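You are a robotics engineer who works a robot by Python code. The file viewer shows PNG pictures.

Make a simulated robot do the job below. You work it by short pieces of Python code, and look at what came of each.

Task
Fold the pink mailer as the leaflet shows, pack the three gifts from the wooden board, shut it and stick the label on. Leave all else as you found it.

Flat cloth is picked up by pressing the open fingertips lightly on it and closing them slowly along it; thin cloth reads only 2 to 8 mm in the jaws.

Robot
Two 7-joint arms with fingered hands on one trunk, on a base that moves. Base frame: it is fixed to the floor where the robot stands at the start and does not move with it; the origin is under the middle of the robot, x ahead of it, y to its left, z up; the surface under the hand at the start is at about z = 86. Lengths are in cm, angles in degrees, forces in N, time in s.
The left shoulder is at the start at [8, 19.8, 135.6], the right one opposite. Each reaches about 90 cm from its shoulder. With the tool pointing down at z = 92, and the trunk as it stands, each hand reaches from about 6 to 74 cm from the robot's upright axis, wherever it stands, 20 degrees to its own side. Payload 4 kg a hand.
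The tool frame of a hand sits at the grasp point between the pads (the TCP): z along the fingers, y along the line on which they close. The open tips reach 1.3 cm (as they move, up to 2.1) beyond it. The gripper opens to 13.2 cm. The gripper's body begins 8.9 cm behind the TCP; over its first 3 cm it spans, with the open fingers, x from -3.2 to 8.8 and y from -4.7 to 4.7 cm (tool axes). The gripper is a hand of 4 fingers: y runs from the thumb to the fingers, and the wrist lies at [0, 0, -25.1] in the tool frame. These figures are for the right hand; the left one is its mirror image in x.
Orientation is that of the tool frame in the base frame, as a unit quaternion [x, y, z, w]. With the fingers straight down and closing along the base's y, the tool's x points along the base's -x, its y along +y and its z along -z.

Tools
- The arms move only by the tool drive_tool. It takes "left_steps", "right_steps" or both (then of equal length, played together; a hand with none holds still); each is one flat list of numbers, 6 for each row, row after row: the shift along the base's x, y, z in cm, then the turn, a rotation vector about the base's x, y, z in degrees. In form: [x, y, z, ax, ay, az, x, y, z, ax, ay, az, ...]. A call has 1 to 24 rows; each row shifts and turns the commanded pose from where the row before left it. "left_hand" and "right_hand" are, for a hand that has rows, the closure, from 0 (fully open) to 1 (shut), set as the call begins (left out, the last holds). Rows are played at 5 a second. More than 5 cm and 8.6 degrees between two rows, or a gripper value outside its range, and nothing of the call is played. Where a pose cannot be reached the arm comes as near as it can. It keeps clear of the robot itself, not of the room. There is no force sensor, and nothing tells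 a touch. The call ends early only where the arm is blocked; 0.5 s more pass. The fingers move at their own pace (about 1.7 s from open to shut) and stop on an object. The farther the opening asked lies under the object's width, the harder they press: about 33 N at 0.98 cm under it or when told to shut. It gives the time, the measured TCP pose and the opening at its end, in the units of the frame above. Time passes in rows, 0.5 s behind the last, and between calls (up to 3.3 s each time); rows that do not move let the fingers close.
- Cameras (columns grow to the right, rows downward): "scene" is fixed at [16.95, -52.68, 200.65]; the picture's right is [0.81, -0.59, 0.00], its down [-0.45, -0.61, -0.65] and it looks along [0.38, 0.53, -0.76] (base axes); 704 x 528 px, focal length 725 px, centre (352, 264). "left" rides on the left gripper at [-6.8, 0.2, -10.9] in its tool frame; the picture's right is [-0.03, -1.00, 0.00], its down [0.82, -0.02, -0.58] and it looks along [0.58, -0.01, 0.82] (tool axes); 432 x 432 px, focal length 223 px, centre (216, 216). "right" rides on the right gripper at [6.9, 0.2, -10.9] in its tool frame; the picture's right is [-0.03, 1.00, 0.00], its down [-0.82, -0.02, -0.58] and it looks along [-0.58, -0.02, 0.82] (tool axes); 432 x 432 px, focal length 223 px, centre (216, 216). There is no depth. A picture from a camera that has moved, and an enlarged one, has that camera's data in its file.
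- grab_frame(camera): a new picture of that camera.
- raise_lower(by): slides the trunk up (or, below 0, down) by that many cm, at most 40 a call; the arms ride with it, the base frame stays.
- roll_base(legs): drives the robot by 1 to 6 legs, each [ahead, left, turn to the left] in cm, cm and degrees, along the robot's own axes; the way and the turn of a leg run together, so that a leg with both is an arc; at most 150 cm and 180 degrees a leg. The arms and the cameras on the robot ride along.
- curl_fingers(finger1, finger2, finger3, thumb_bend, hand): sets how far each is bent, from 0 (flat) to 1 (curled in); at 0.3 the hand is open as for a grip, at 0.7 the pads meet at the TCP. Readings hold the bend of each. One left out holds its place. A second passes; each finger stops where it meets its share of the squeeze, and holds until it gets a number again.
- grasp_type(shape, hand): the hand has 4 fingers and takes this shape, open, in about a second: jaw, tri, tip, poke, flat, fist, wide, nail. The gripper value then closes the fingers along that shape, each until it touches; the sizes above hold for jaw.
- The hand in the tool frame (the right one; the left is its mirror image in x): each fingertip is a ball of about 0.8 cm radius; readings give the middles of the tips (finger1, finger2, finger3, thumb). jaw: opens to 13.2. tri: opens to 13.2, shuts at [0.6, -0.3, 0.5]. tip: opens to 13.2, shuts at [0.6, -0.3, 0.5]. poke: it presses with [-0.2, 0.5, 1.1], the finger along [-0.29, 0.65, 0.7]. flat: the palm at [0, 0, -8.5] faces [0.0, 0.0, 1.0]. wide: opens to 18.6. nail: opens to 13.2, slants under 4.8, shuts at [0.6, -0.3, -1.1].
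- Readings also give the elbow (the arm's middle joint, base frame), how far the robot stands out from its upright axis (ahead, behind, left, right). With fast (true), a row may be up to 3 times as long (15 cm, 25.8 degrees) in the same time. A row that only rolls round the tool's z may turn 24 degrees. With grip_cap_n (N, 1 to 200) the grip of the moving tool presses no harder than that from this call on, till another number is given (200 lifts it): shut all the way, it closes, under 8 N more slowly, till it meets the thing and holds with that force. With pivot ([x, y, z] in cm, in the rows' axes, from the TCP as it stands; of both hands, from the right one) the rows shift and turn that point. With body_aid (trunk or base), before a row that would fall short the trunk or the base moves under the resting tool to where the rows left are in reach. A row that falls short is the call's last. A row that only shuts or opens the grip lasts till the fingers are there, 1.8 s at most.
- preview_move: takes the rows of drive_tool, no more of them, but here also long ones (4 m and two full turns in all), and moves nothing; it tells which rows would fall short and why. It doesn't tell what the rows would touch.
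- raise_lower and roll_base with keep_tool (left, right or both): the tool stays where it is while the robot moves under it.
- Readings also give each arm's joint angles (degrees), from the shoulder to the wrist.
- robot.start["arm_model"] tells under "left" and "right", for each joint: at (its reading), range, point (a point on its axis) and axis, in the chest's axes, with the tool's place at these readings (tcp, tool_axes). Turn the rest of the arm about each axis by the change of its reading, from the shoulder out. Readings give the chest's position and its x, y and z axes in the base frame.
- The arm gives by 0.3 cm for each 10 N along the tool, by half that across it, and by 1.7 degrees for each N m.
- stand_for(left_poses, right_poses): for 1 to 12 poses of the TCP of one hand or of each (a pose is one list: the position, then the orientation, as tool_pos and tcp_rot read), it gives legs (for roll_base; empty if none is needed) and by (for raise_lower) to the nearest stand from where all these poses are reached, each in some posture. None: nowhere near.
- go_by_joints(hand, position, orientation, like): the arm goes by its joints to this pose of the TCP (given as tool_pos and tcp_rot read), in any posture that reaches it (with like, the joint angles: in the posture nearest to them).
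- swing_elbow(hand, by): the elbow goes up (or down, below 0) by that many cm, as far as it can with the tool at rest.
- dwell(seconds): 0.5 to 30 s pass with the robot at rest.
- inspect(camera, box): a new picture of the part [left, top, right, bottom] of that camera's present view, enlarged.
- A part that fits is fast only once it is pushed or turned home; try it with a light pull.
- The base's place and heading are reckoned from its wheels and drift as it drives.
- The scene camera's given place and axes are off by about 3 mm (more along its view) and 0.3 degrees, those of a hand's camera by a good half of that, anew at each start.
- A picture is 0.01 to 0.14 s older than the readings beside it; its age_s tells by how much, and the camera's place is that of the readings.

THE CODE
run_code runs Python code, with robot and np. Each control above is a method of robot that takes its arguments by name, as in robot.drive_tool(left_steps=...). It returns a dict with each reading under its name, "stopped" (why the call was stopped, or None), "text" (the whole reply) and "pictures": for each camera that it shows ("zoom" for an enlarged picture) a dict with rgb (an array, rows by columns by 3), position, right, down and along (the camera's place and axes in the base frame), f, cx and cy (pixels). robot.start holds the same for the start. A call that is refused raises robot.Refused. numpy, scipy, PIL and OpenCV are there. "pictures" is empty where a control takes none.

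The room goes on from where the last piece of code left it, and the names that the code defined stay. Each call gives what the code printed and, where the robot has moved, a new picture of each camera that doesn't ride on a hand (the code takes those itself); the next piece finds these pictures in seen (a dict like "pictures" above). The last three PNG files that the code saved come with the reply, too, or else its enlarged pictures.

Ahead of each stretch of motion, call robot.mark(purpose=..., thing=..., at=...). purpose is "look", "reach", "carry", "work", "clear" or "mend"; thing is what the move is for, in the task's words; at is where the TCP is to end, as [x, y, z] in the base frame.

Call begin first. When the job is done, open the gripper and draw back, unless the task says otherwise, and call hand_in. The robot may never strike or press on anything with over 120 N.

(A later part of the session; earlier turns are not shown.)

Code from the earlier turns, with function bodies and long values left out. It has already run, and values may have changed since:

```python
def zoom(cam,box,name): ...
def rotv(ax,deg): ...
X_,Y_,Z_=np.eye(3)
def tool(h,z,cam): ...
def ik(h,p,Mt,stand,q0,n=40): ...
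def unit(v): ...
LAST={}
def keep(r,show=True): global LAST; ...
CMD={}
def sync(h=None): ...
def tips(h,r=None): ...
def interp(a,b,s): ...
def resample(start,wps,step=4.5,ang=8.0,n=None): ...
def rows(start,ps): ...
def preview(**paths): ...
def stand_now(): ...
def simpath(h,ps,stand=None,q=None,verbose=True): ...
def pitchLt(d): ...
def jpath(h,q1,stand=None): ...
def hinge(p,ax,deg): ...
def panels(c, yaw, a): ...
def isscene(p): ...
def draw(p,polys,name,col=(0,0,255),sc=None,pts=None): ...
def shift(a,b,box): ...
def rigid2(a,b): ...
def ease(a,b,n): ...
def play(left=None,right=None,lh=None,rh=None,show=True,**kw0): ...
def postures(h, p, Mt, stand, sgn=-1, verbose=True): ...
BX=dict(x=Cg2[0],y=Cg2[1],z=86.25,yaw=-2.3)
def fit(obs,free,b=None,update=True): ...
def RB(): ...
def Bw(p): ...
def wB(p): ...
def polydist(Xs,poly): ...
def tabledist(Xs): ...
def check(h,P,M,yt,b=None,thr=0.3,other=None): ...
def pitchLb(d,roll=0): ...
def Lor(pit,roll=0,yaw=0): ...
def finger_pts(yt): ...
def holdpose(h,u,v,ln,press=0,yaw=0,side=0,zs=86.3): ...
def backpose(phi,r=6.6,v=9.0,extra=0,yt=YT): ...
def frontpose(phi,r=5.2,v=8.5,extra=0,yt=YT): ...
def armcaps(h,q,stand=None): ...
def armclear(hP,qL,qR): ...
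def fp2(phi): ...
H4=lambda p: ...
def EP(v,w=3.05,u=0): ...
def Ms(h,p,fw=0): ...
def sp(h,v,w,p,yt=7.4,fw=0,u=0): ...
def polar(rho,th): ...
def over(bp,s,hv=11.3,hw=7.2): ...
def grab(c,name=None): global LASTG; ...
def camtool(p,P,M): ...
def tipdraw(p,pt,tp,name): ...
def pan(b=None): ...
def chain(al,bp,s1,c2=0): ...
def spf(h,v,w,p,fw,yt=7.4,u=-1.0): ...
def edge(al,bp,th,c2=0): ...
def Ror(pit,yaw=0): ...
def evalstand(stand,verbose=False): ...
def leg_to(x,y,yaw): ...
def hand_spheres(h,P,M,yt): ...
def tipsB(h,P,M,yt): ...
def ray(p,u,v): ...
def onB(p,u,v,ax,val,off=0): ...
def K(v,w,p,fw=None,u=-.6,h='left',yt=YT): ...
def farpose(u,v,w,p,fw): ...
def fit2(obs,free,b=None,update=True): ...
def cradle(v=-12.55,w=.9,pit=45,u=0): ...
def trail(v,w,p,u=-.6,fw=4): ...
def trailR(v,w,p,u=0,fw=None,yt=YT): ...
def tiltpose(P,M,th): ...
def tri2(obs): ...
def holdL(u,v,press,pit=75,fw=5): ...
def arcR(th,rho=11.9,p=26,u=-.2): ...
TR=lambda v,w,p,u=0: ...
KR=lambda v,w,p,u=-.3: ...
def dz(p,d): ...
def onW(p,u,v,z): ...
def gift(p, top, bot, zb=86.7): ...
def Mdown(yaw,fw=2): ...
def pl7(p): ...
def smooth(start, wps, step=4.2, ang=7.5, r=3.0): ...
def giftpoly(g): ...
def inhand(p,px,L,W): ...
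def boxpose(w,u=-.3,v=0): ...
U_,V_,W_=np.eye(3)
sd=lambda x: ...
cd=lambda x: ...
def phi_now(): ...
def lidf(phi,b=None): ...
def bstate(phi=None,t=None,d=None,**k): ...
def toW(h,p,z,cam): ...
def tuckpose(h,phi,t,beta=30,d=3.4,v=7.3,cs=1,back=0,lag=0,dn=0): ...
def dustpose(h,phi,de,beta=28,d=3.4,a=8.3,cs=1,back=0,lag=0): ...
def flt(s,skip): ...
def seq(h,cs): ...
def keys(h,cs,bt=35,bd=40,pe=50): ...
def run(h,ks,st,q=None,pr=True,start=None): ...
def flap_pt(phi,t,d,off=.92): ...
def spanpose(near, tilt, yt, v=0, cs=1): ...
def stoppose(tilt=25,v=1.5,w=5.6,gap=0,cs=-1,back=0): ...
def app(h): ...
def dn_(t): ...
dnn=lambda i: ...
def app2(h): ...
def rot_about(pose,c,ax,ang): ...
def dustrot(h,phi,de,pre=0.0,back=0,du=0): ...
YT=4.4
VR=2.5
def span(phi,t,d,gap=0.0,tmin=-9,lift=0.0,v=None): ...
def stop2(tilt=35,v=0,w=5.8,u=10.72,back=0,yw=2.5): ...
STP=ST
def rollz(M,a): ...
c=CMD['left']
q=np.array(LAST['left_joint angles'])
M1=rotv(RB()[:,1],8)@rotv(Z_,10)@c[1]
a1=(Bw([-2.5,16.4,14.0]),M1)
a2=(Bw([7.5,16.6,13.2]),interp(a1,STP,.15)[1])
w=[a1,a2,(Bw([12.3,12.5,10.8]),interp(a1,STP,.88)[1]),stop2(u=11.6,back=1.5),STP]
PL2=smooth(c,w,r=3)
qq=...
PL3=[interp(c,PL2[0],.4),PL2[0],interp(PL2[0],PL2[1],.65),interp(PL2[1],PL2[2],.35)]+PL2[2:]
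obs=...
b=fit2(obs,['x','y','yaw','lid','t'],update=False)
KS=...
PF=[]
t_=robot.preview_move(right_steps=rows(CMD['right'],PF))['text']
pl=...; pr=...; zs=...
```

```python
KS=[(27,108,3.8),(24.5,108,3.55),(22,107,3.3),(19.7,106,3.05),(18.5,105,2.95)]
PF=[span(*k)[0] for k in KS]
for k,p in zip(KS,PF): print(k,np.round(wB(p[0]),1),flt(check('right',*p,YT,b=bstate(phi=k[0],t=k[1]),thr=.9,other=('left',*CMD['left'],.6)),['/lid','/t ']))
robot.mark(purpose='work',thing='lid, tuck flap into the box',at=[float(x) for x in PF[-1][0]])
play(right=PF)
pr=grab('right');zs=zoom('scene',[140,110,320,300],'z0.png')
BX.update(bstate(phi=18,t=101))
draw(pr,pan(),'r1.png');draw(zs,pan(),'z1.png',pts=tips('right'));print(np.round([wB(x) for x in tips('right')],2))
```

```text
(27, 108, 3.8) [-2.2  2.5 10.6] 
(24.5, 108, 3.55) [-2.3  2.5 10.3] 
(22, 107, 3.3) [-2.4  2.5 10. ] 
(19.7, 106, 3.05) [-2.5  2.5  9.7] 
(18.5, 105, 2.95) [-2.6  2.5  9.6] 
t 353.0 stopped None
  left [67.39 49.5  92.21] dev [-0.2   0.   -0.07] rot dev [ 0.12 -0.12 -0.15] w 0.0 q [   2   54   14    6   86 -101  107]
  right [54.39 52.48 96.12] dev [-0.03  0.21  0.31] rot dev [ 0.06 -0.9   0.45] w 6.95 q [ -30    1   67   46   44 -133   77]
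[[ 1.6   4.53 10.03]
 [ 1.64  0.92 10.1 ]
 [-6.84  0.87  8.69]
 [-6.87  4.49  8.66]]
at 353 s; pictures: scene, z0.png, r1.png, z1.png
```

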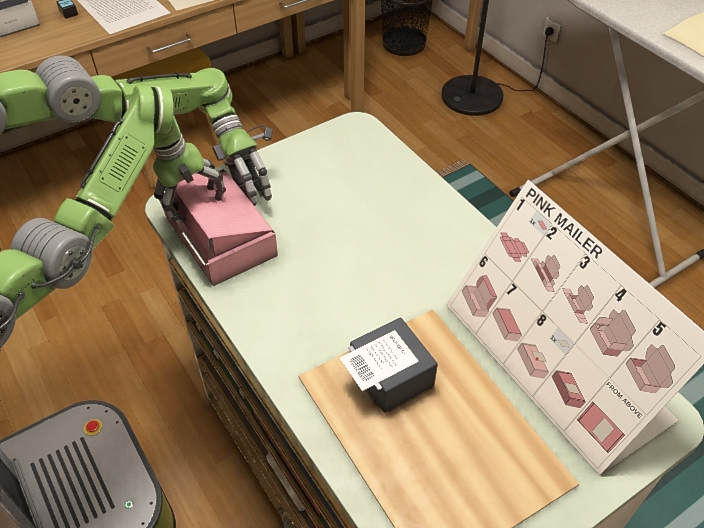

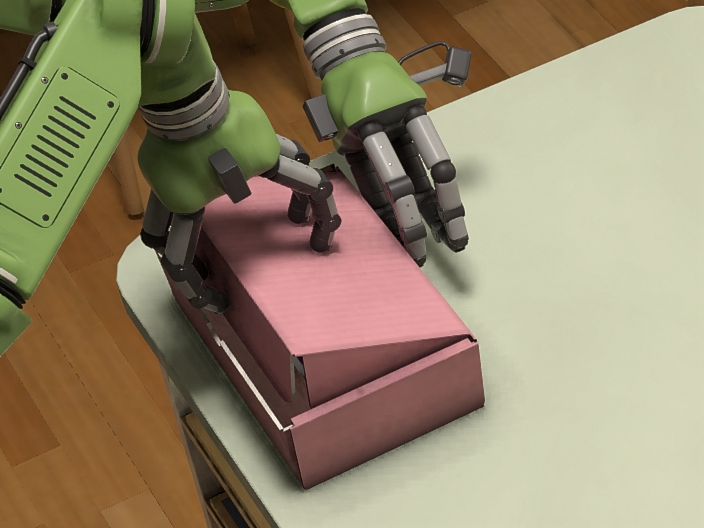

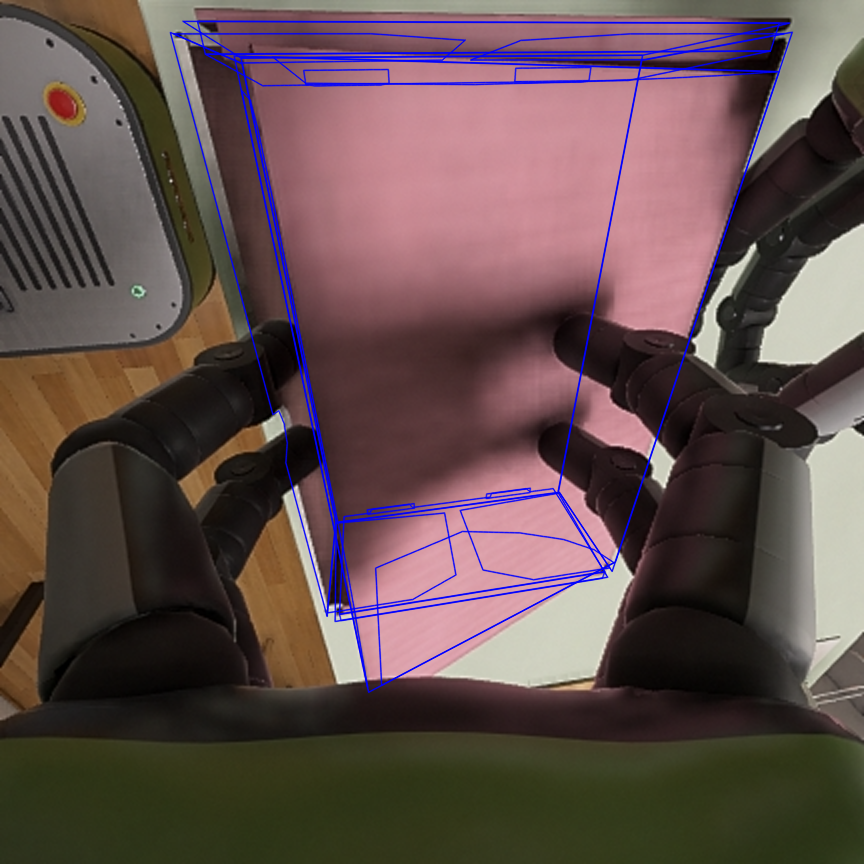

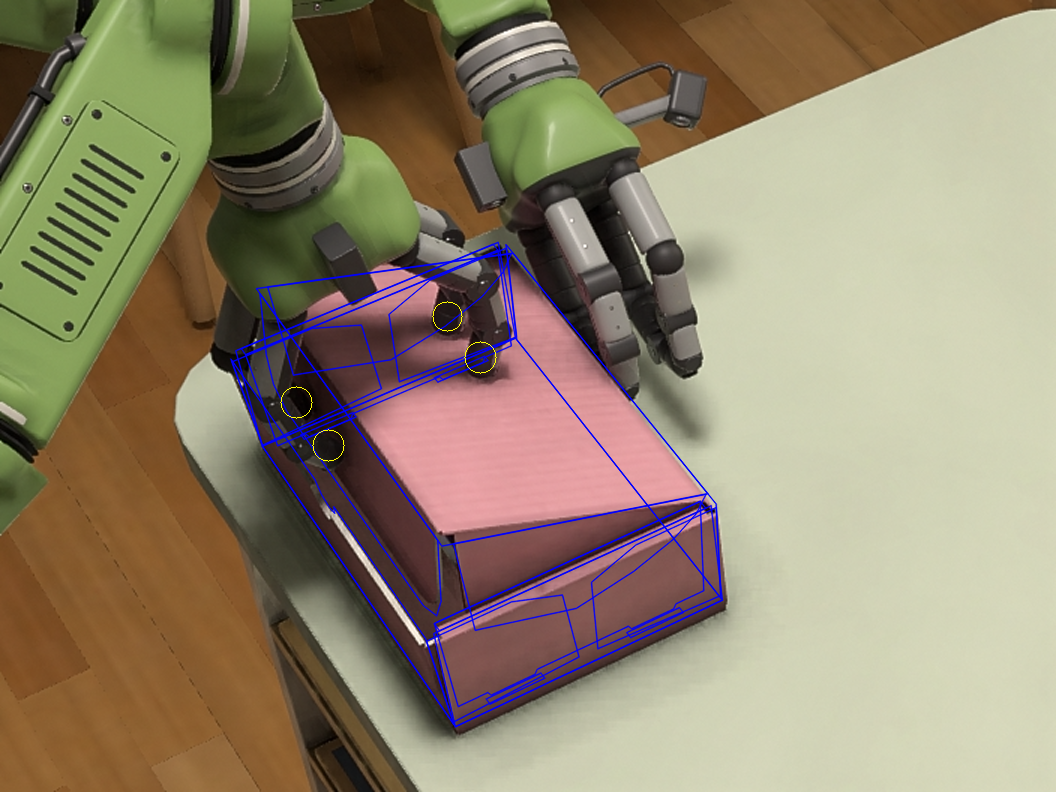

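```python
def farpose(u,w,tl,yt,v=None):
    j=np.array([cd(tl),0,sd(tl)])
    return spanpose(np.array([u,0,w])-2*yt*j,tl,yt,v=VR if v is None else v)
c=CMD['right'];jw=RB().T@c[1][:,1];far=wB(c[0]+.5*c[1][:,2])+YT*jw*np.sign(jw[0]);tl0=np.degrees(np.arcsin(abs(jw[2])));print(far,tl0)
Y2=6.4
PF=[farpose(far[0],far[2]-.05,tl0,YT+.5),farpose(far[0]+.1,far[2]-.15,tl0,YT+1.3),farpose(far[0]+.2,far[2]-.3,tl0-.5,Y2)]
for s in (.12,.3,.5,.7,.88,1):
    PF.append(farpose(far[0]+.2-.4*s,far[2]-.3+(7.6-far[2]+.3)*s,(tl0-.5)*(1-s),Y2))
for p,ph_ in zip(PF[2:],(18,16,13,10,7,4,2)): print(np.round(wB(p[0]),1),flt(check('right',*p,Y2,b=bstate(phi=ph_,t=95),thr=.9,other=('left',*CMD['left'],.6)),['/lid']))
robot.mark(purpose='work',thing='lid, press shut',at=[float(x) for x in PF[-1][0]])
play(right=PF,rh=.15)
pr=grab('right');zs=zoom('scene',[140,110,320,300],'z0.png')
BX.update(bstate(phi=3,t=88))
draw(pr,pan(),'r1.png');draw(zs,pan(),'z1.png',pts=tips('right'));print(np.round([wB(x) for x in tips('right')],2))
```

```text
[1.79 2.5  9.72] 8.591220251481996
[-4.4  2.5  9. ] 
[-4.5  2.5  8.9] 
[-4.5  2.5  8.7] 
[-4.6  2.5  8.6] 
[-4.7  2.5  8.4] 
[-4.8  2.5  8.2] 
[-4.8  2.5  8.1] 
t 355.4 stopped None
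  left [67.43 49.51 92.17] dev [-0.16  0.01 -0.11] rot dev [ 0.13  0.03 -0.1 ] w 0.0 q [   2   54   14    6   86 -101  107]
  right [52.31 52.55 94.82] dev [0.07 0.18 0.47] rot dev [ 0.22 -1.06  0.12] w 11.3 q [ -29    3   70   37   52 -138   81]
[[  1.73   4.43   8.18]
 [  1.79   0.91   8.15]
 [-11.16   0.85   7.93]
 [-11.11   4.5    7.98]]
at 355 s; pictures: scene, z0.png, r1.png, z1.png
```

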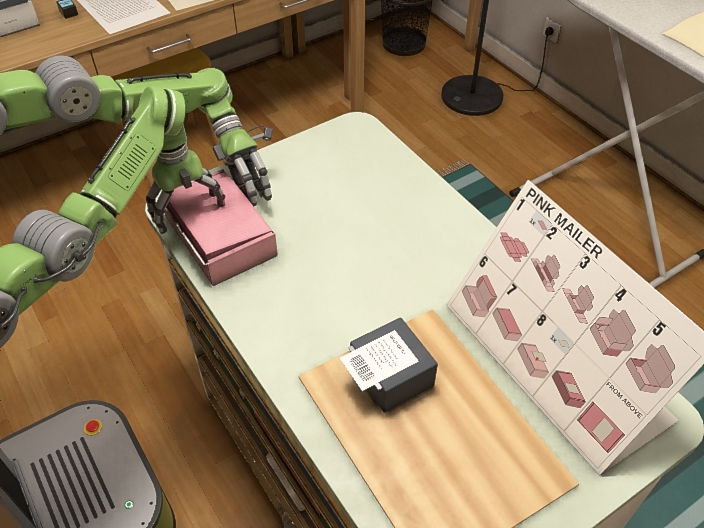

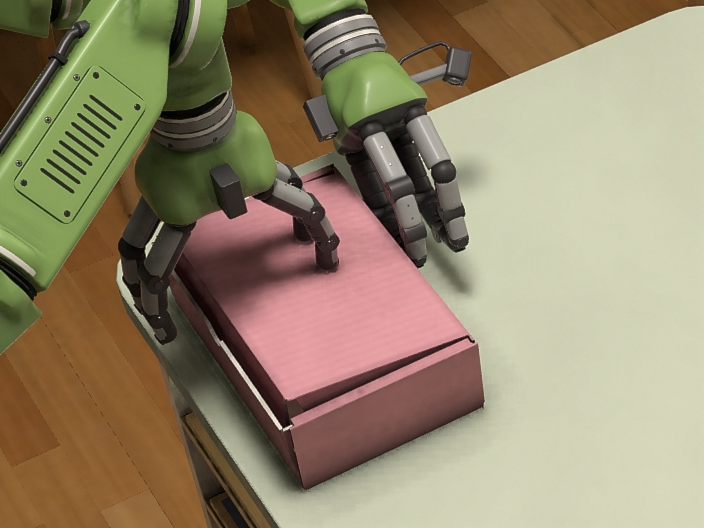

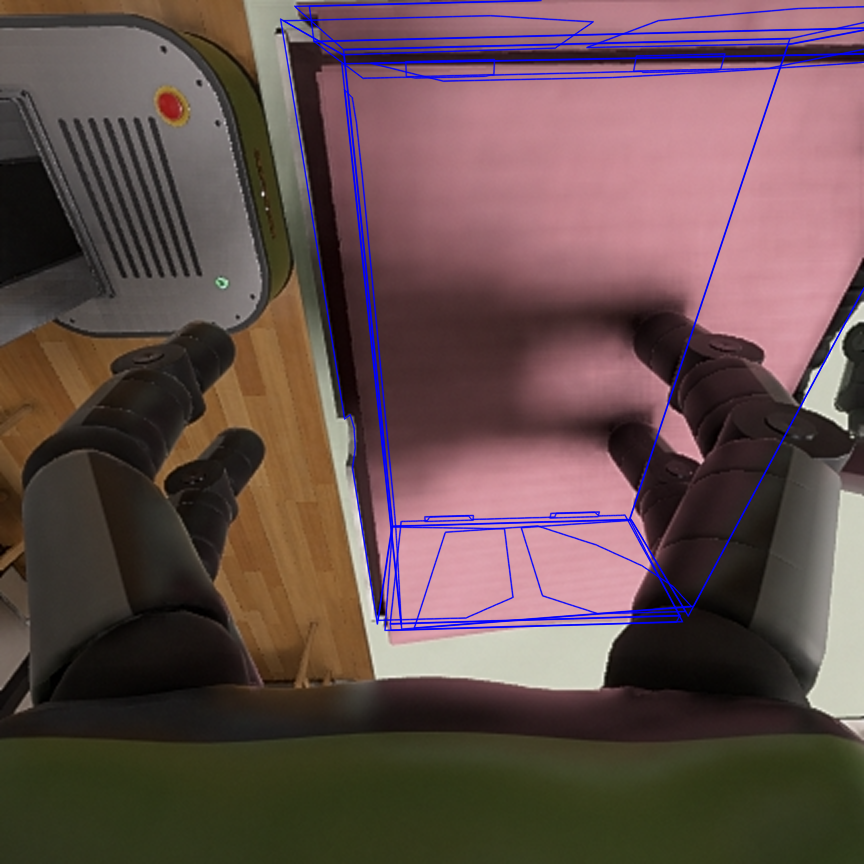

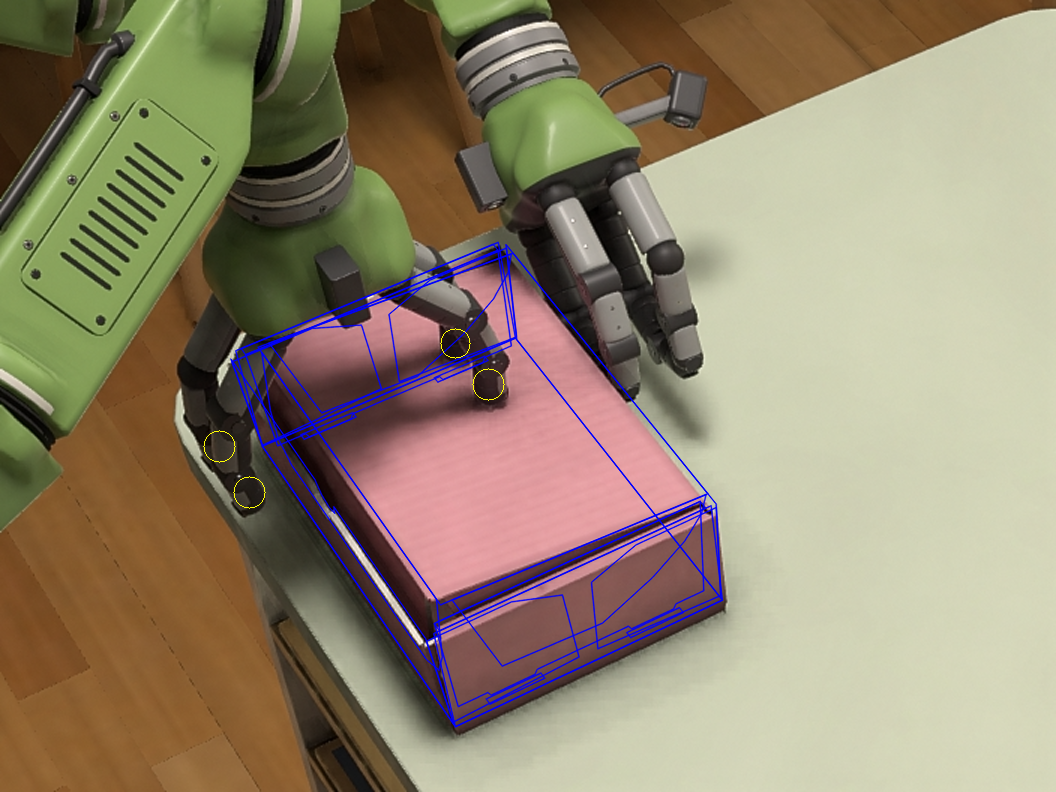

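```python
c=CMD['right']
PF=[dz(c,-.25),dz(c,-.5),dz(c,-.68),dz(c,-.75)]+[dz(c,-.75)]*4
robot.mark(purpose='work',thing='lid, press shut',at=[float(x) for x in PF[-1][0]])
play(right=PF)
pr=grab('right');zs=zoom('scene',[150,150,300,295],'z0.png')
BX.update(b=89.5);BX.update(bstate(phi=0,t=88))
draw(pr,pan(),'r1.png');draw(zs,pan(),'z1.png');print(np.round([wB(x) for x in tips('right')],2))
```

```text
t 357.2 stopped None
  left [67.3  49.52 92.21] dev [-0.29  0.02 -0.07] rot dev [ 0.13  0.03 -0.1 ] w 0.0 q [   2   54   14    6   86 -101  107]
  right [52.07 52.55 94.19] dev [-0.17  0.18  0.59] rot dev [-0.03 -1.3   0.2 ] w 11.12 q [ -29    3   68   38   51 -137   80]
[[  1.21   4.46   7.51]
 [  1.24   0.9    7.46]
 [-11.39   0.82   7.28]
 [-11.35   4.47   7.32]]
at 357 s; pictures: scene, z0.png, r1.png, z1.png
```

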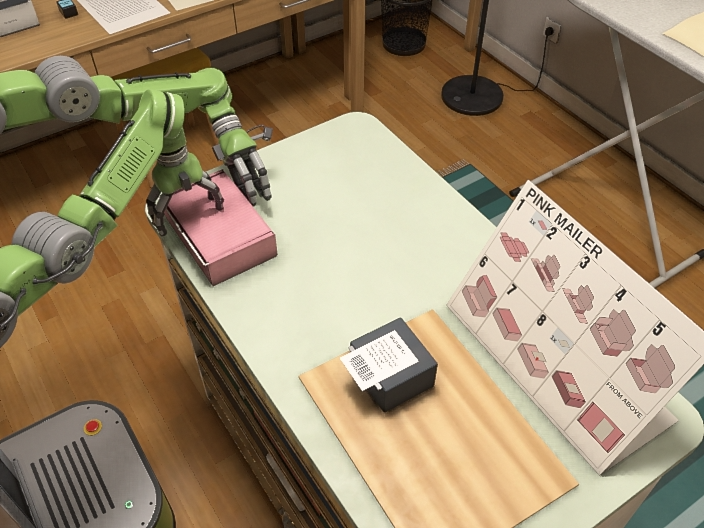

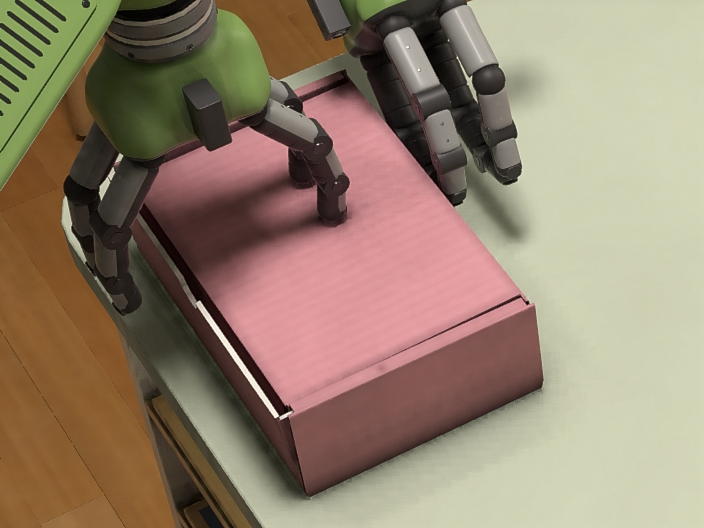

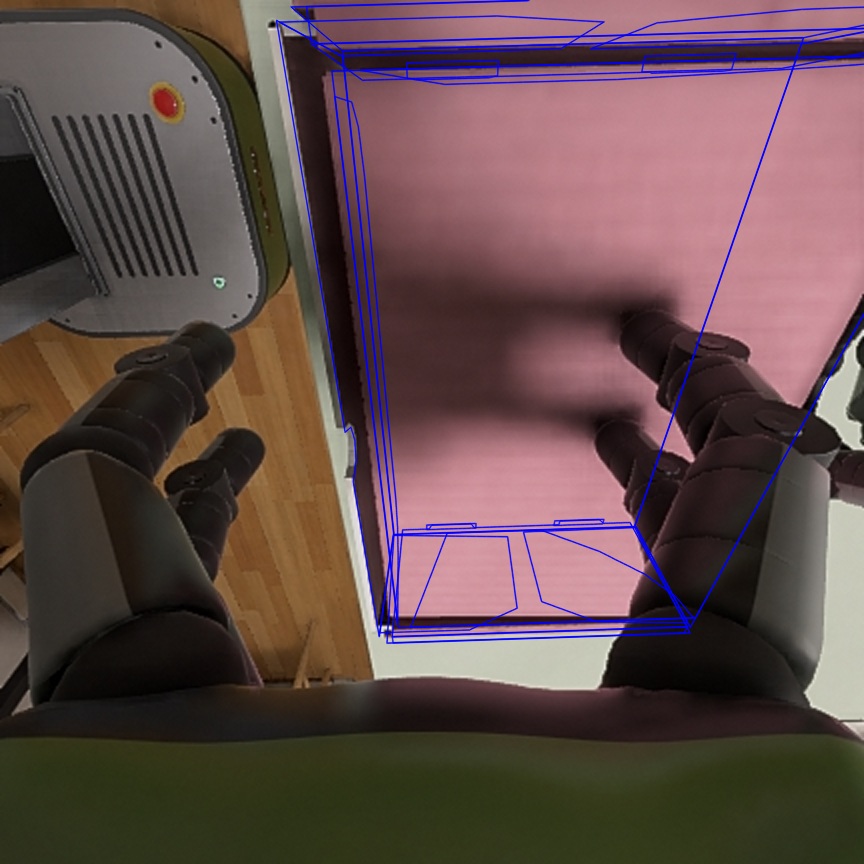

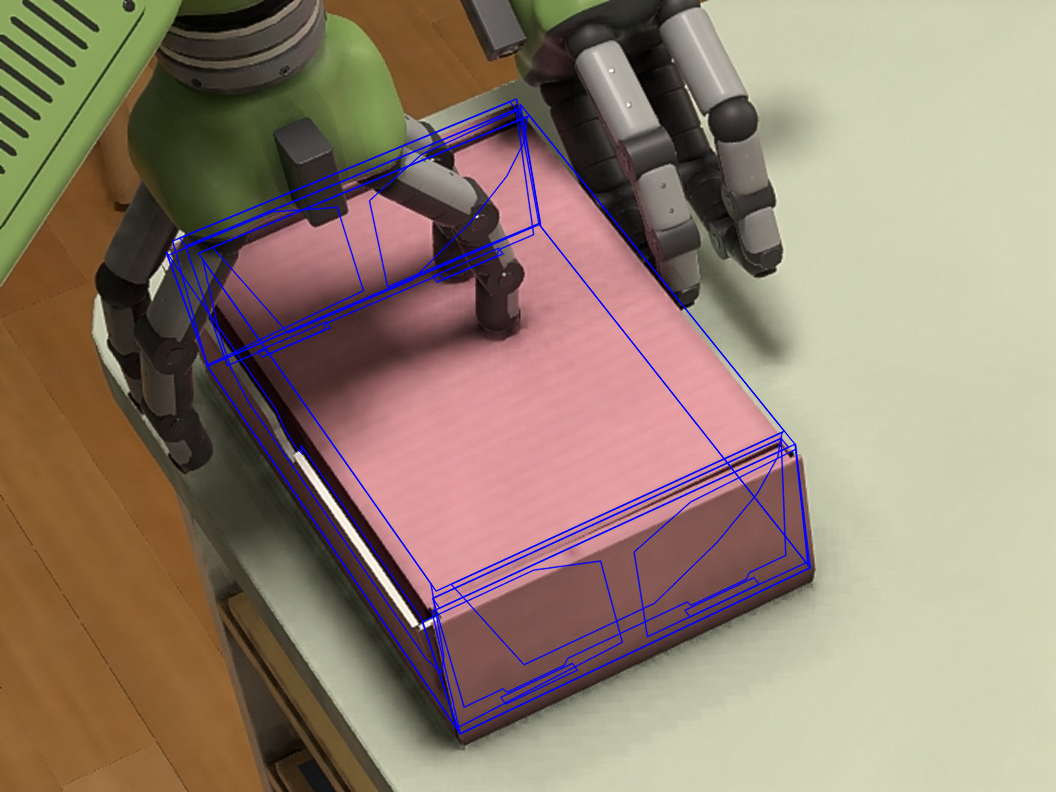

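```python
c=CMD['right'];cl=CMD['left']
R1=(c[0]+RB()@[-.6,-.6,4.0],c[1]);L1=(cl[0]+RB()@[1.3,.8,3.5],cl[1])
robot.mark(purpose='clear',thing='lid of the mailer',at=[float(x) for x in R1[0]])
play(right=[dz(c,.4),dz(c,1.2),interp(dz(c,1.2),R1,.6),R1],left=[(cl[0]+RB()@[.4,0,.1],cl[1]),(cl[0]+RB()@[.9,.2,.9],cl[1]),interp((cl[0]+RB()@[.9,.2,.9],cl[1]),L1,.6),L1])
pr=grab('right','r0.png');zs=zoom('scene',[150,150,300,295],'z0.png')
zl=zoom('scene',[330,305,450,420],'z1.png')
```

```text
t 359.1 stopped None
  left [68.84 50.27 95.73] dev [-0.08  0.03 -0.05] rot dev [ 0.13  0.03 -0.1 ] w 0.0 q [   3   53   12   17   90 -109  117]
  right [51.4  51.95 97.58] dev [-0.22  0.15 -0.02] rot dev [-0.33 -0.15  0.2 ] w 11.14 q [ -28    2   77   32   57 -145   86]
at 359 s; pictures: scene, r0.png, z0.png, z1.png
```

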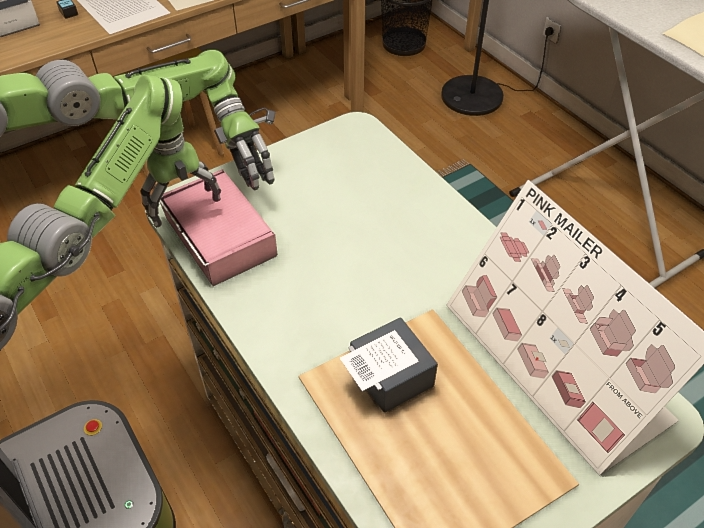

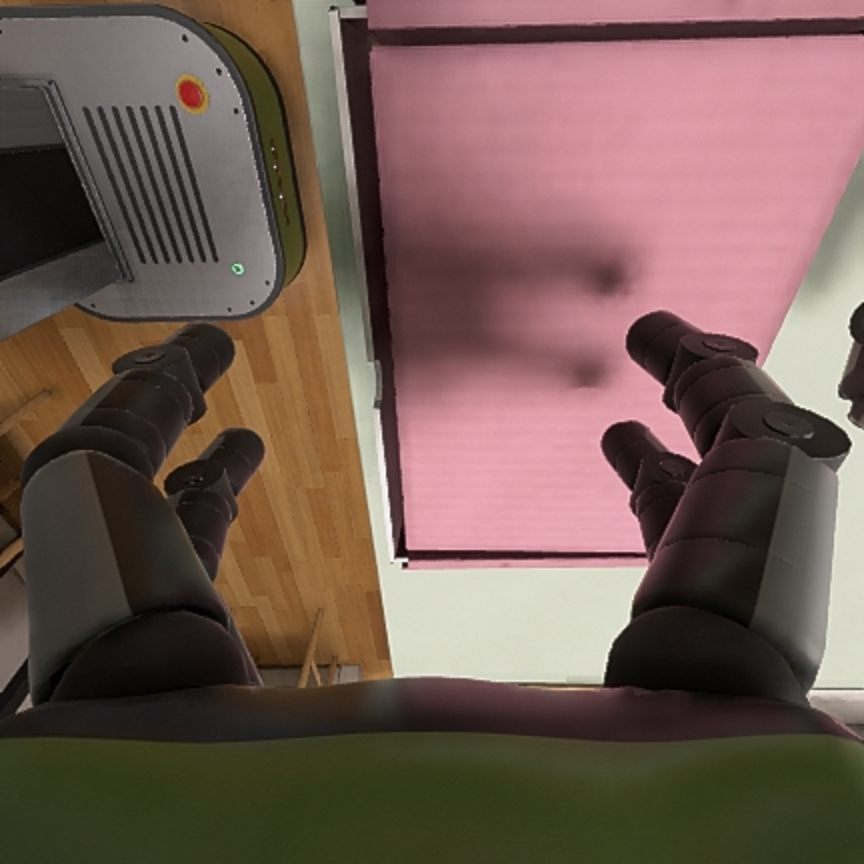

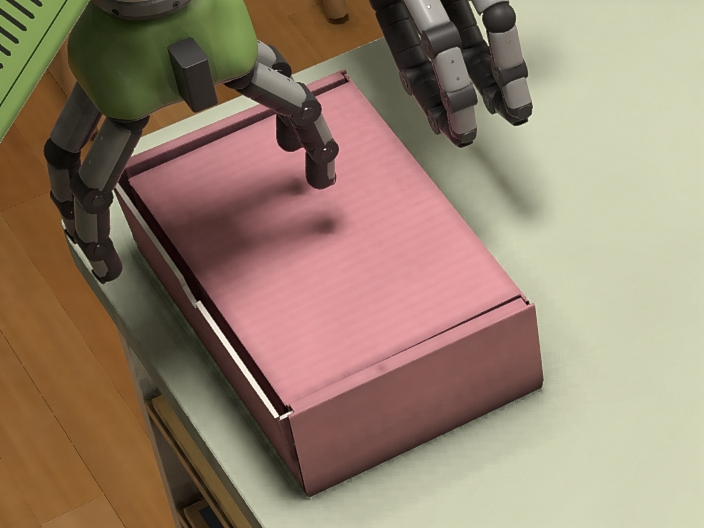

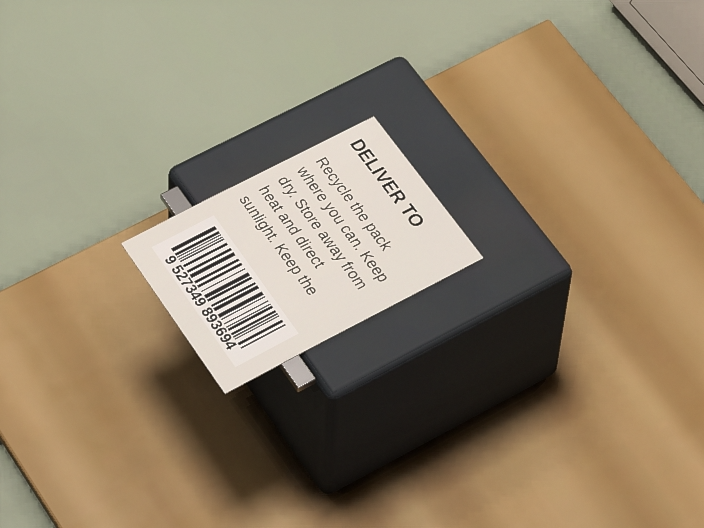

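```python
zs_ref=zs
LP=[(374,117),(483,258),(227,393),(122,243)]
for z_ in (93.6,93.85,94.1):
    C=np.array([onW(zl,u,v,z_) for u,v in LP]);print(z_,np.round(C[:,:2],2).tolist(),[round(float(np.linalg.norm(C[i]-C[(i+1)%4])),2) for i in range(4)])
print('bar',[np.round(onW(zl,u,v,93.75),2) for u,v in [(161,194),(177,185),(298,388),(314,379)]])
print('disp',[np.round(onW(zl,u,v,93.75),2) for u,v in [(168,170),(403,57),(571,268),(327,396)]])
C=np.array([onW(zl,u,v,93.85) for u,v in LP])
ax=unit((C[0]+C[1]-C[2]-C[3]));yl=np.degrees(np.arctan2(ax[1],ax[0]));Cn=.5*(C[2]+C[3]);print(yl,Cn)
def labpose(c,yaw,pitch=0,ins=1.2,back=0):
    # c: middle of label's near edge; pitch>0: far end down
    z=rotv(Z_,yaw)@np.array([cd(pitch),0,-sd(pitch)]);lf=rotv(Z_,yaw)@Y_
    return np.array(c)+z*(ins-.4-back),tool('right',z,lf)
pre=labpose(Cn,yl,back=5.5);c=CMD['right']
w=[(np.array([50.5,36,100.5]),interp(c,pre,.22)[1]),(np.array([50,12,97]),interp(c,pre,.85)[1]),pre]
PR=smooth(c,w,r=5);print(len(PR))
qq=np.array(LAST['right_joint angles'])
for i,(P,M) in enumerate(PR+[labpose(Cn,yl)]):
    qq,e,pp=ik('right',P,M,stand_now(),qq,20)
    print(i,np.round(P,1),np.round(qq).astype(int),'%.1f'%e,'j3',np.round(pp[2]),'j4',np.round(pp[3]),check('right',P,M,6.4 if i<4 else 3,thr=1.5))
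preview(right=PR+[labpose(Cn,yl)])
```

```text
93.6 [[68.26, 3.99], [67.56, -3.58], [56.2, -2.57], [56.87, 5.03]] [7.6, 11.4, 7.64, 11.44]
93.85 [[68.15, 3.85], [67.44, -3.7], [56.11, -2.69], [56.78, 4.9]] [7.59, 11.38, 7.62, 11.41]
94.1 [[68.03, 3.72], [67.33, -3.81], [56.02, -2.81], [56.69, 4.76]] [7.57, 11.35, 7.6, 11.39]
bar [array([59.33,  5.89, 93.75]), array([60.07,  5.86, 93.75]), array([58.39, -4.01, 93.75]), array([59.09, -4.06, 93.75])]
disp [array([60.2 ,  6.63, 93.75]), array([70.93,  5.52, 93.75]), array([69.9 , -5.96, 93.75]), array([59.04, -4.91, 93.75])]
-5.166811800224717 [56.45  1.1  93.85]
16
0 [51.5 50.2 97.9] [ -27   -2   80   33   55 -142   82] 0.0 j3 [  8.  31. 115.] j4 [ 23.  38. 115.] 
1 [51.3 46.7 98.5] [ -24  -11   85   42   52 -141   77] 0.0 j3 [  5.  30. 115.] j4 [ 21.  37. 114.] 
2 [51.  42.7 99.3] [ -20  -20   86   53   49 -139   71] 0.0 j3 [  3.  30. 116.] j4 [ 19.  35. 112.] 
3 [50.7 38.8 99.9] [ -15  -27   84   65   46 -136   64] 0.0 j3 [  1.  30. 117.] j4 [ 17.  33. 110.] 
4 [ 50.5  34.9 100.1] [ -10  -32   79   79   42 -129   54] 0.0 j3 [ -1.  30. 117.] j4 [ 14.  32. 108.] 
5 [50.4 31.6 99.8] [  -5  -36   71   91   37 -118   44] 0.0 j3 [ -2.  31. 118.] j4 [ 11.  32. 106.] 
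6 [50.3 28.5 99.4] [   1  -38   63  100   34 -106   33] 0.0 j3 [ -2.  32. 118.] j4 [  8.  32. 105.] 
7 [50.3 25.7 99. ] [  8 -39  55 107  33 -95  22] 0.0 j3 [ -2.  34. 119.] j4 [  6.  32. 103.] 
8 [50.2 22.6 98.6] [ 15 -39  47 112  35 -82  10] 0.0 j3 [ -2.  35. 119.] j4 [  4.  33. 102.] 
9 [50.2 19.6 98.1] [ 24 -38  40 113  41 -71  -4] 0.0 j3 [ -1.  36. 118.] j4 [  3.  34. 102.] 
10 [50.1 16.6 97.7] [ 32 -35  33 112  51 -62 -19] 0.0 j3 [  0.  37. 118.] j4 [  3.  35. 101.] 
11 [50.2 13.3 97.1] [ 39 -31  27 109  65 -57 -36] 0.0 j3 [  2.  37. 117.] j4 [  4.  36. 100.] 
12 [50.5  9.5 96.2] [ 46 -24  21 102  81 -56 -52] 0.0 j3 [  4.  37. 116.] j4 [ 6. 35. 99.] 
13 [51.1  5.7 95.1] [ 50 -16  16  95  94 -57 -64] 0.0 j3 [  5.  35. 115.] j4 [ 8. 32. 99.] 
14 [51.5  2.9 94.3] [ 53 -10  12  88 103 -59 -72] 0.0 j3 [  7.  34. 115.] j4 [ 9. 30. 98.] 
15 [51.8  1.5 93.8] [ 54  -6  10  84 107 -60 -76] 0.0 j3 [  7.  33. 115.] j4 [10. 29. 98.] fc-_shaft/table 1.4, fo-_shaft/table 1.4
16 [57.2  1.  93.8] [ 47   1   9  77 106 -52 -80] 0.0 j3 [  8.  31. 115.] j4 [13. 26. 99.] fc-_shaft/table 1.4, fo-_shaft/table 1.4
every row is in reach
right fingertips at the last pose, as now bent (base frame): [[57.8, 2.8, 100.2], [57.5, -0.8, 100.2], [57.5, -0.8, 87.4], [57.8, 2.8, 87.4]]
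at 359 s; pictures: scene
```

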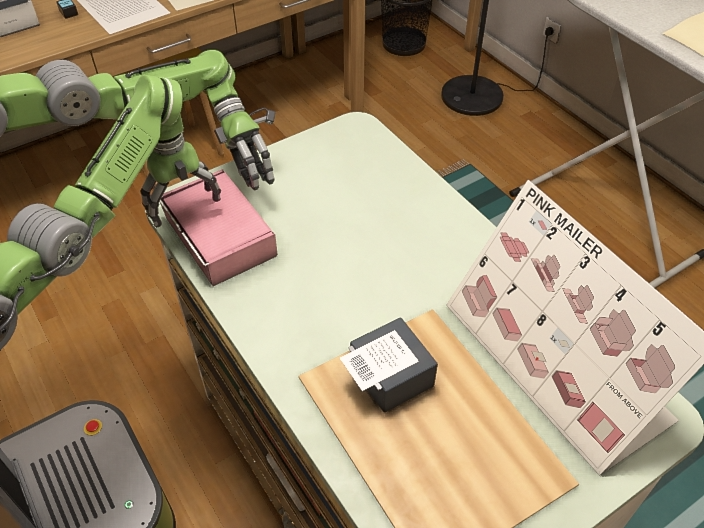

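```python
st=np.array(stand_now());st[3]+=8;st=tuple(st)
VL=-1.9
def lpin(u,w,v=None):
    return toW('left',np.array([u,VL if v is None else v,w+.5]),-W_,-V_)
def paths_from(cr,cl):
    pre=labpose(Cn,yl,back=5.0)
    w=[(np.array([54.5,30,104.5]),interp(cr,pre,.2)[1]),(np.array([54,11,100]),interp(cr,pre,.7)[1]),(pre[0]+[-.3,2.5,1.0],interp(cr,pre,.95)[1]),pre]
    return smooth(cr,w,r=5),smooth(cl,[lpin(7.0,12.5)])
PR,PL=paths_from(dz(CMD['right'],8),dz(CMD['left'],8));print(len(PR),len(PL))
qq=np.array(LAST['right_joint angles'])
for i,(P,M) in enumerate(PR+[labpose(Cn,yl)]):
    qq,e,pp=ik('right',P,M,st,qq,20)
    if i%2==0:print(i,np.round(P,1),np.round(qq).astype(int),'%.1f'%e,'j3',np.round(pp[2]),'j4',np.round(pp[3]),check('right',P,M,6.4 if i<4 else 3,thr=1.3))
Q=simpath('left',PL+[lpin(5,7.4),lpin(-4.5,7.4)],st)
pl_=labpose(Bw([-4.8,VL,10.7]),BX['yaw'],20)
Q=simpath('right',resample(labpose(Cn,yl),[(np.array([56,5,100]),labpose(Cn,yl,10)[1]),(np.array([56,30,101]),labpose(Cn,yl,25)[1]),pl_]),st,qq);print(np.round(Q[::2]).astype(int))
```

```text
17 16
0 [ 51.9  49.9 105.5] [ -26   -1   79   33   55 -142   81] 0.0 j3 [  8.  32. 123.] j4 [ 24.  38. 123.] 
2 [ 52.8  42.7 105.1] [ -18  -12   82   44   49 -137   69] 0.0 j3 [  5.  31. 123.] j4 [ 21.  35. 121.] 
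4 [ 53.9  34.8 104.7] [  -8  -19   79   57   44 -130   54] 0.0 j3 [  3.  31. 124.] j4 [ 19.  33. 118.] 
6 [ 54.4  27.  103.7] [   3  -26   71   73   38 -114   35] 0.0 j3 [  1.  32. 124.] j4 [ 15.  31. 115.] 
8 [ 54.3  20.9 102.3] [ 15 -32  60  87  35 -91  14] 0.0 j3 [ -0.  34. 125.] j4 [ 10.  31. 112.] 
10 [ 54.1  14.9 100.9] [ 28 -31  47  91  43 -69 -11] 0.0 j3 [  1.  36. 125.] j4 [  8.  32. 110.] 
12 [53.5  9.5 98.7] [ 40 -25  34  87  66 -54 -43] 0.0 j3 [  3.  36. 124.] j4 [  8.  32. 108.] 
14 [52.3  5.  95.7] [ 49 -13  18  77 100 -54 -79] 0.0 j3 [  6.  35. 123.] j4 [  9.  31. 107.] 
16 [52.3  1.5 93.8] [ 53   0   8  64 121 -62 -96] 0.0 j3 [  8.  32. 123.] j4 [ 12.  27. 107.] 
left max err 1.26 at 5 qmin [ -26   15  -19    9   42 -139   63] qmax [   2   83   26   67   88 -103  113] end [ -26   15   26   67   53 -139   79] elbow minz 113
right max err 0.00 at 0 qmin [-43 -40  16  73 -45 -55 -81] qmax [ 45  -5  45  95 102 -34  82] end [-43 -27  29  90 -45 -55  82] elbow minz 107
[[ 45  -5  16  73 102 -50 -81]
 [ 36 -21  28  87  74 -44 -55]
 [ 21 -33  37  92  46 -35 -30]
 [  2 -40  45  93   9 -36  10]
 [-17 -38  40  95 -19 -41  43]
 [-35 -31  32  93 -40 -49  71]]
at 359 s; pictures: none, as the robot has not moved
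```

```python
robot.mark(purpose='reach',thing='label on the dispenser',at=[float(x) for x in labpose(Cn,yl)[0]])
keep(robot.raise_lower(by=7.0),False);sync();print(stand_now())
def paths_from(cr,cl):
    pre=labpose(Cn,yl,back=5.0)
    w=[(np.array([56.5,28,103.5]),interp(cr,pre,.12)[1]),(np.array([56,12,100.5]),interp(cr,pre,.52)[1]),(pre[0]+[0,3.0,1.6],interp(cr,pre,.9)[1]),pre]
    hv=lpin(6.5,12.5)
    return smooth(cr,w,r=5),smooth(cl,[(Bw([6.5,.5,15]),interp(cl,hv,.45)[1]),hv])
PR,PL=paths_from(CMD['right'],CMD['left']);print(len(PR),len(PL))
qq=np.array(LAST['right_joint angles'])
for i,(P,M) in enumerate(PR+[labpose(Cn,yl)]):
    qq,e,pp=ik('right',P,M,stand_now(),qq,20)
    nm,Xs,rs=hand_spheres('right',P,M,3)
    dd=np.linalg.norm(np.maximum(0,np.abs(Xs-[63.4,.4,90])-[7.6,6.3,3.9]),axis=1)-rs
    print(i,np.round(P,1),np.round(qq).astype(int),'%.1f'%e,'j3',np.round(pp[2]),'disp %.1f'%dd.min(),check('right',P,M,6.4 if i<4 else 3,thr=1.3,other=('left',*PL[min(i,len(PL)-1)],.7)))
preview(right=PR,left=PL)
zs=zoom('scene',[150,150,300,295],'z0.png')
```

```text
(1.28, 51.64, -2.8, 138.5)
18 16
0 [ 51.9  50.1 104.4] [ -26    0   79   31   55 -142   81] 0.0 j3 [  8.  32. 122.] disp 41.9 
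1 [ 52.6  46.4 104.2] [ -22   -4   81   34   53 -140   75] 0.0 j3 [  7.  31. 122.] disp 38.3 
2 [ 53.5  42.6 104.1] [ -17   -7   82   37   51 -138   69] 0.0 j3 [  6.  31. 122.] disp 34.5 
3 [ 54.3  38.5 103.9] [ -12   -9   81   41   49 -136   63] 0.0 j3 [  6.  31. 122.] disp 30.6 
4 [ 55.1  34.6 103.8] [  -7  -10   80   43   48 -134   56] 0.0 j3 [  5.  31. 122.] disp 26.9 
5 [ 55.9  30.5 103.6] [  -2  -10   78   46   47 -131   49] 0.0 j3 [  5.  32. 122.] disp 23.1 
6 [ 56.3  26.3 103.1] [   4  -14   76   54   44 -124   40] 0.0 j3 [  4.  32. 122.] disp 19.0 
7 [ 56.3  22.8 102.5] [   9  -19   72   62   41 -115   30] 0.0 j3 [  3.  33. 123.] disp 15.3 
8 [ 56.2  19.4 101.9] [  15  -23   68   70   39 -104   19] 0.0 j3 [  2.  34. 123.] disp 12.0 
9 [ 56.1  16.2 101.2] [ 21 -25  63  76  39 -93   9] 0.0 j3 [  2.  34. 123.] disp 8.7 
10 [ 55.8  13.5 100.5] [ 26 -26  58  79  42 -82  -2] 0.0 j3 [  2.  35. 123.] disp 6.0 
11 [55.3 11.1 99.6] [ 32 -27  52  81  47 -72 -14] 0.0 j3 [  2.  36. 124.] disp 3.8 
12 [54.6  9.2 98.6] [ 37 -26  46  82  55 -63 -28] 0.0 j3 [  3.  36. 123.] disp 2.4 
13 [53.8  7.6 97.5] [ 42 -24  39  81  67 -57 -44] 0.0 j3 [  3.  36. 123.] disp 2.1 
14 [53.1  5.9 96.4] [ 46 -20  31  79  82 -54 -61] 0.0 j3 [  4.  36. 123.] disp 2.3 
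15 [52.4  4.1 95.3] [ 50 -14  23  74 100 -55 -78] 0.0 j3 [  6.  35. 122.] disp 2.4 
16 [52.3  2.4 94.3] [ 52  -7  16  68 113 -59 -89] 0.0 j3 [  7.  33. 122.] disp 2.2 
17 [52.3  1.5 93.8] [ 53  -3  13  64 119 -61 -94] 0.0 j3 [  8.  32. 122.] disp 2.1 
18 [57.2  1.  93.8] [ 47   5  10  58 121 -55 -99] 0.0 j3 [  9.  31. 122.] disp -0.9 
every row is in reach
left fingertips at the last pose, as now bent (base frame): [[63.9, 45.7, 98.8], [63.8, 49.3, 98.8], [62.9, 49.3, 98.8], [63.0, 45.6, 98.9]]
right fingertips at the last pose, as now bent (base frame): [[53.0, 3.1, 100.4], [52.7, -0.5, 100.4], [52.6, -0.5, 87.6], [53.0, 3.1, 87.6]]
at 361 s; pictures: scene, z0.png
```

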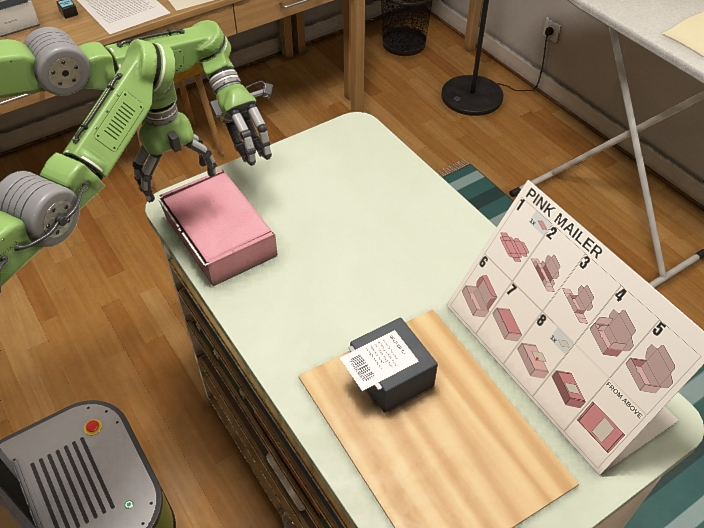

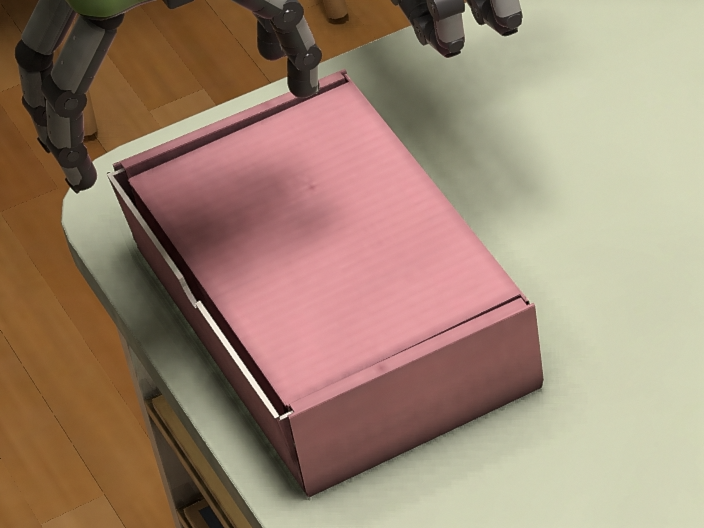

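```python
play(right=PR,left=PL,rh=.75)
print(LAST['right_elbow'])
pr=grab('right');pl=grab('left')
Cl=[[*c_[:2],93.85] for c_ in C]
draw(pr,[Cl],'r1.png');draw(pl,pan(),'l1.png')
zl2=zoom('scene',[290,300,450,440],'z1.png')
```

```text
t 365.2 stopped None
  left [63.23 47.5  99.25] dev [-0.11  0.04  0.  ] rot dev [-0.24  0.09 -0.12] w 0.0 q [ -21   40   20   44   49 -132   70]
  right [52.03  1.15 93.86] dev [-0.23 -0.33  0.01] rot dev [0.24 0.22 0.24] w 3.28 q [ 54  -4  14  65 119 -62 -92]
[11.14, 27.11, 105.77]
at 365 s; pictures: scene, r1.png, l1.png, z1.png
```

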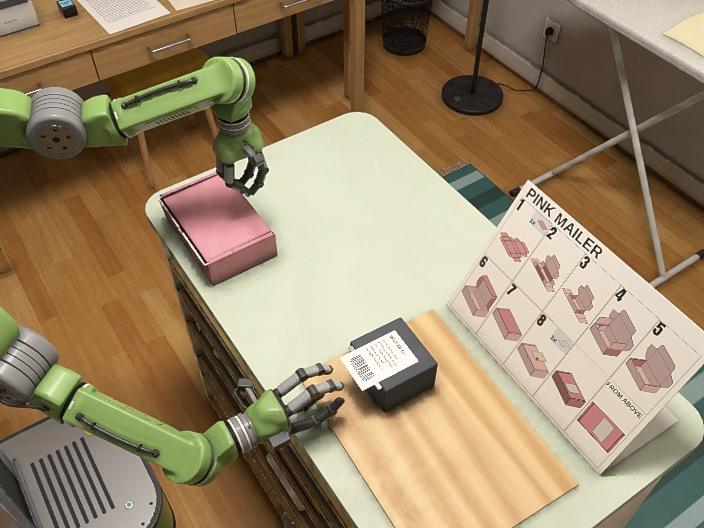

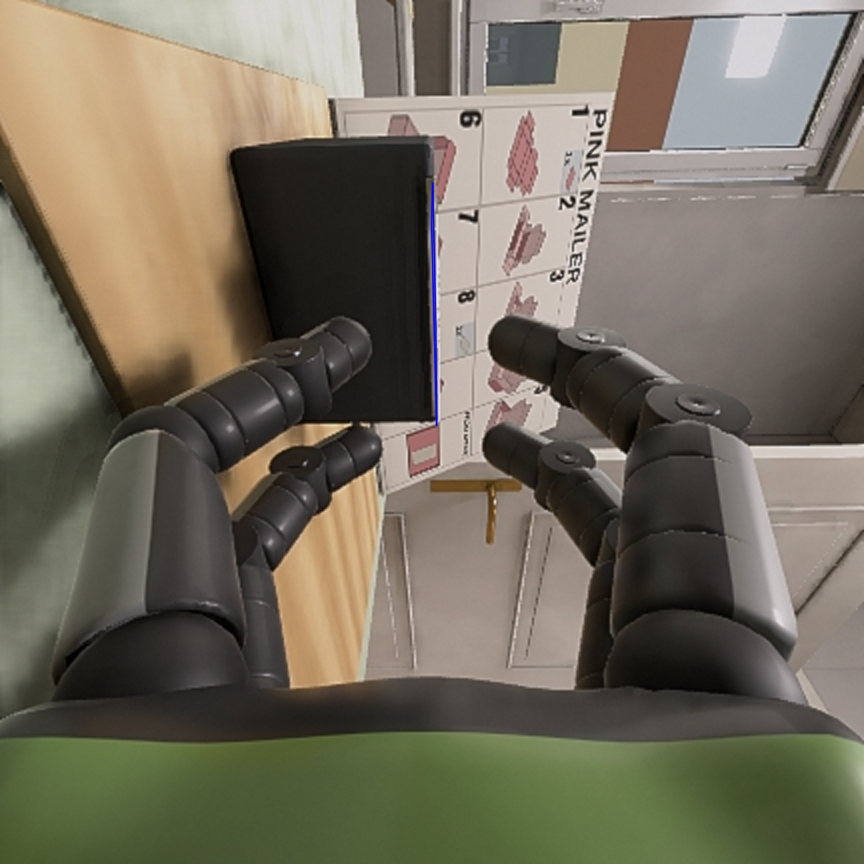

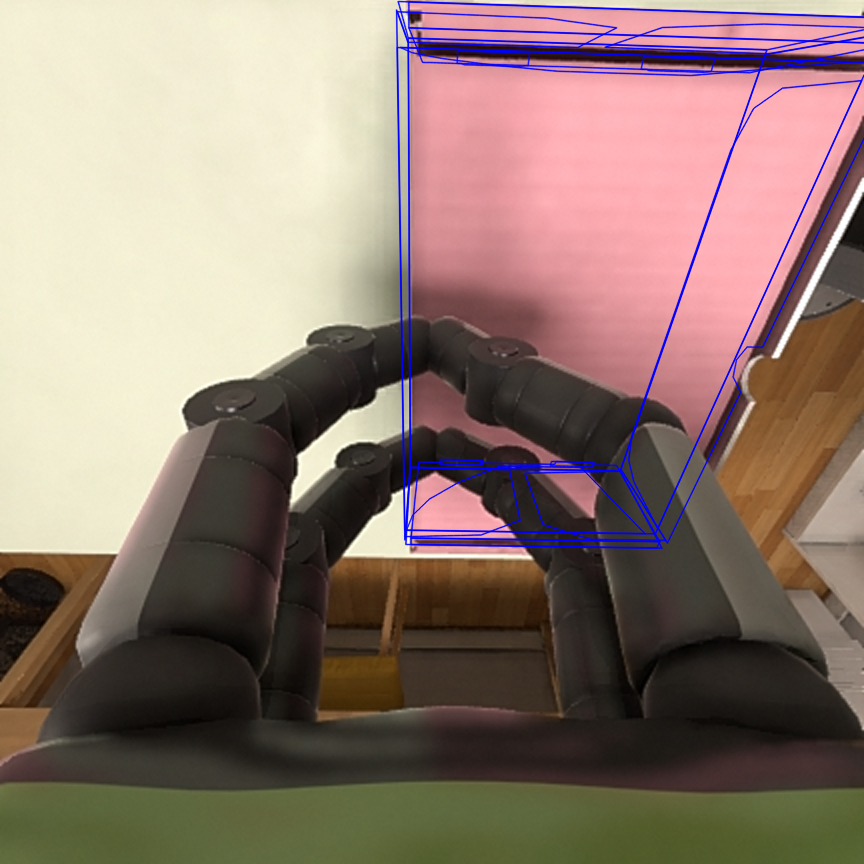

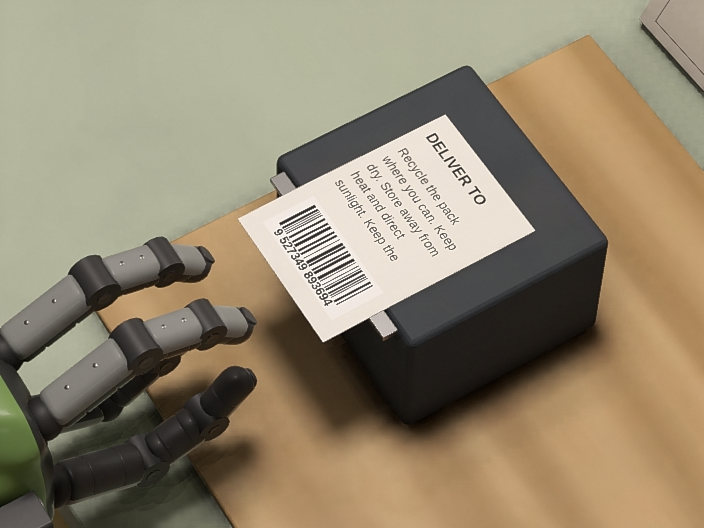

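```python
zr=zoom('right',[150,70,290,230],'z0.png')
draw(zr,[Cl],'z2.png',sc=1)
draw(zl2,[Cl],'z1.png',pts=tips('right'))
print(np.round(tips('right'),2))
```

```text
[[52.73  2.84 96.24]
 [52.4  -0.64 96.23]
 [52.38 -0.69 91.47]
 [52.7   2.96 91.47]]
at 365 s; pictures: z0.png, z2.png, z1.png
```

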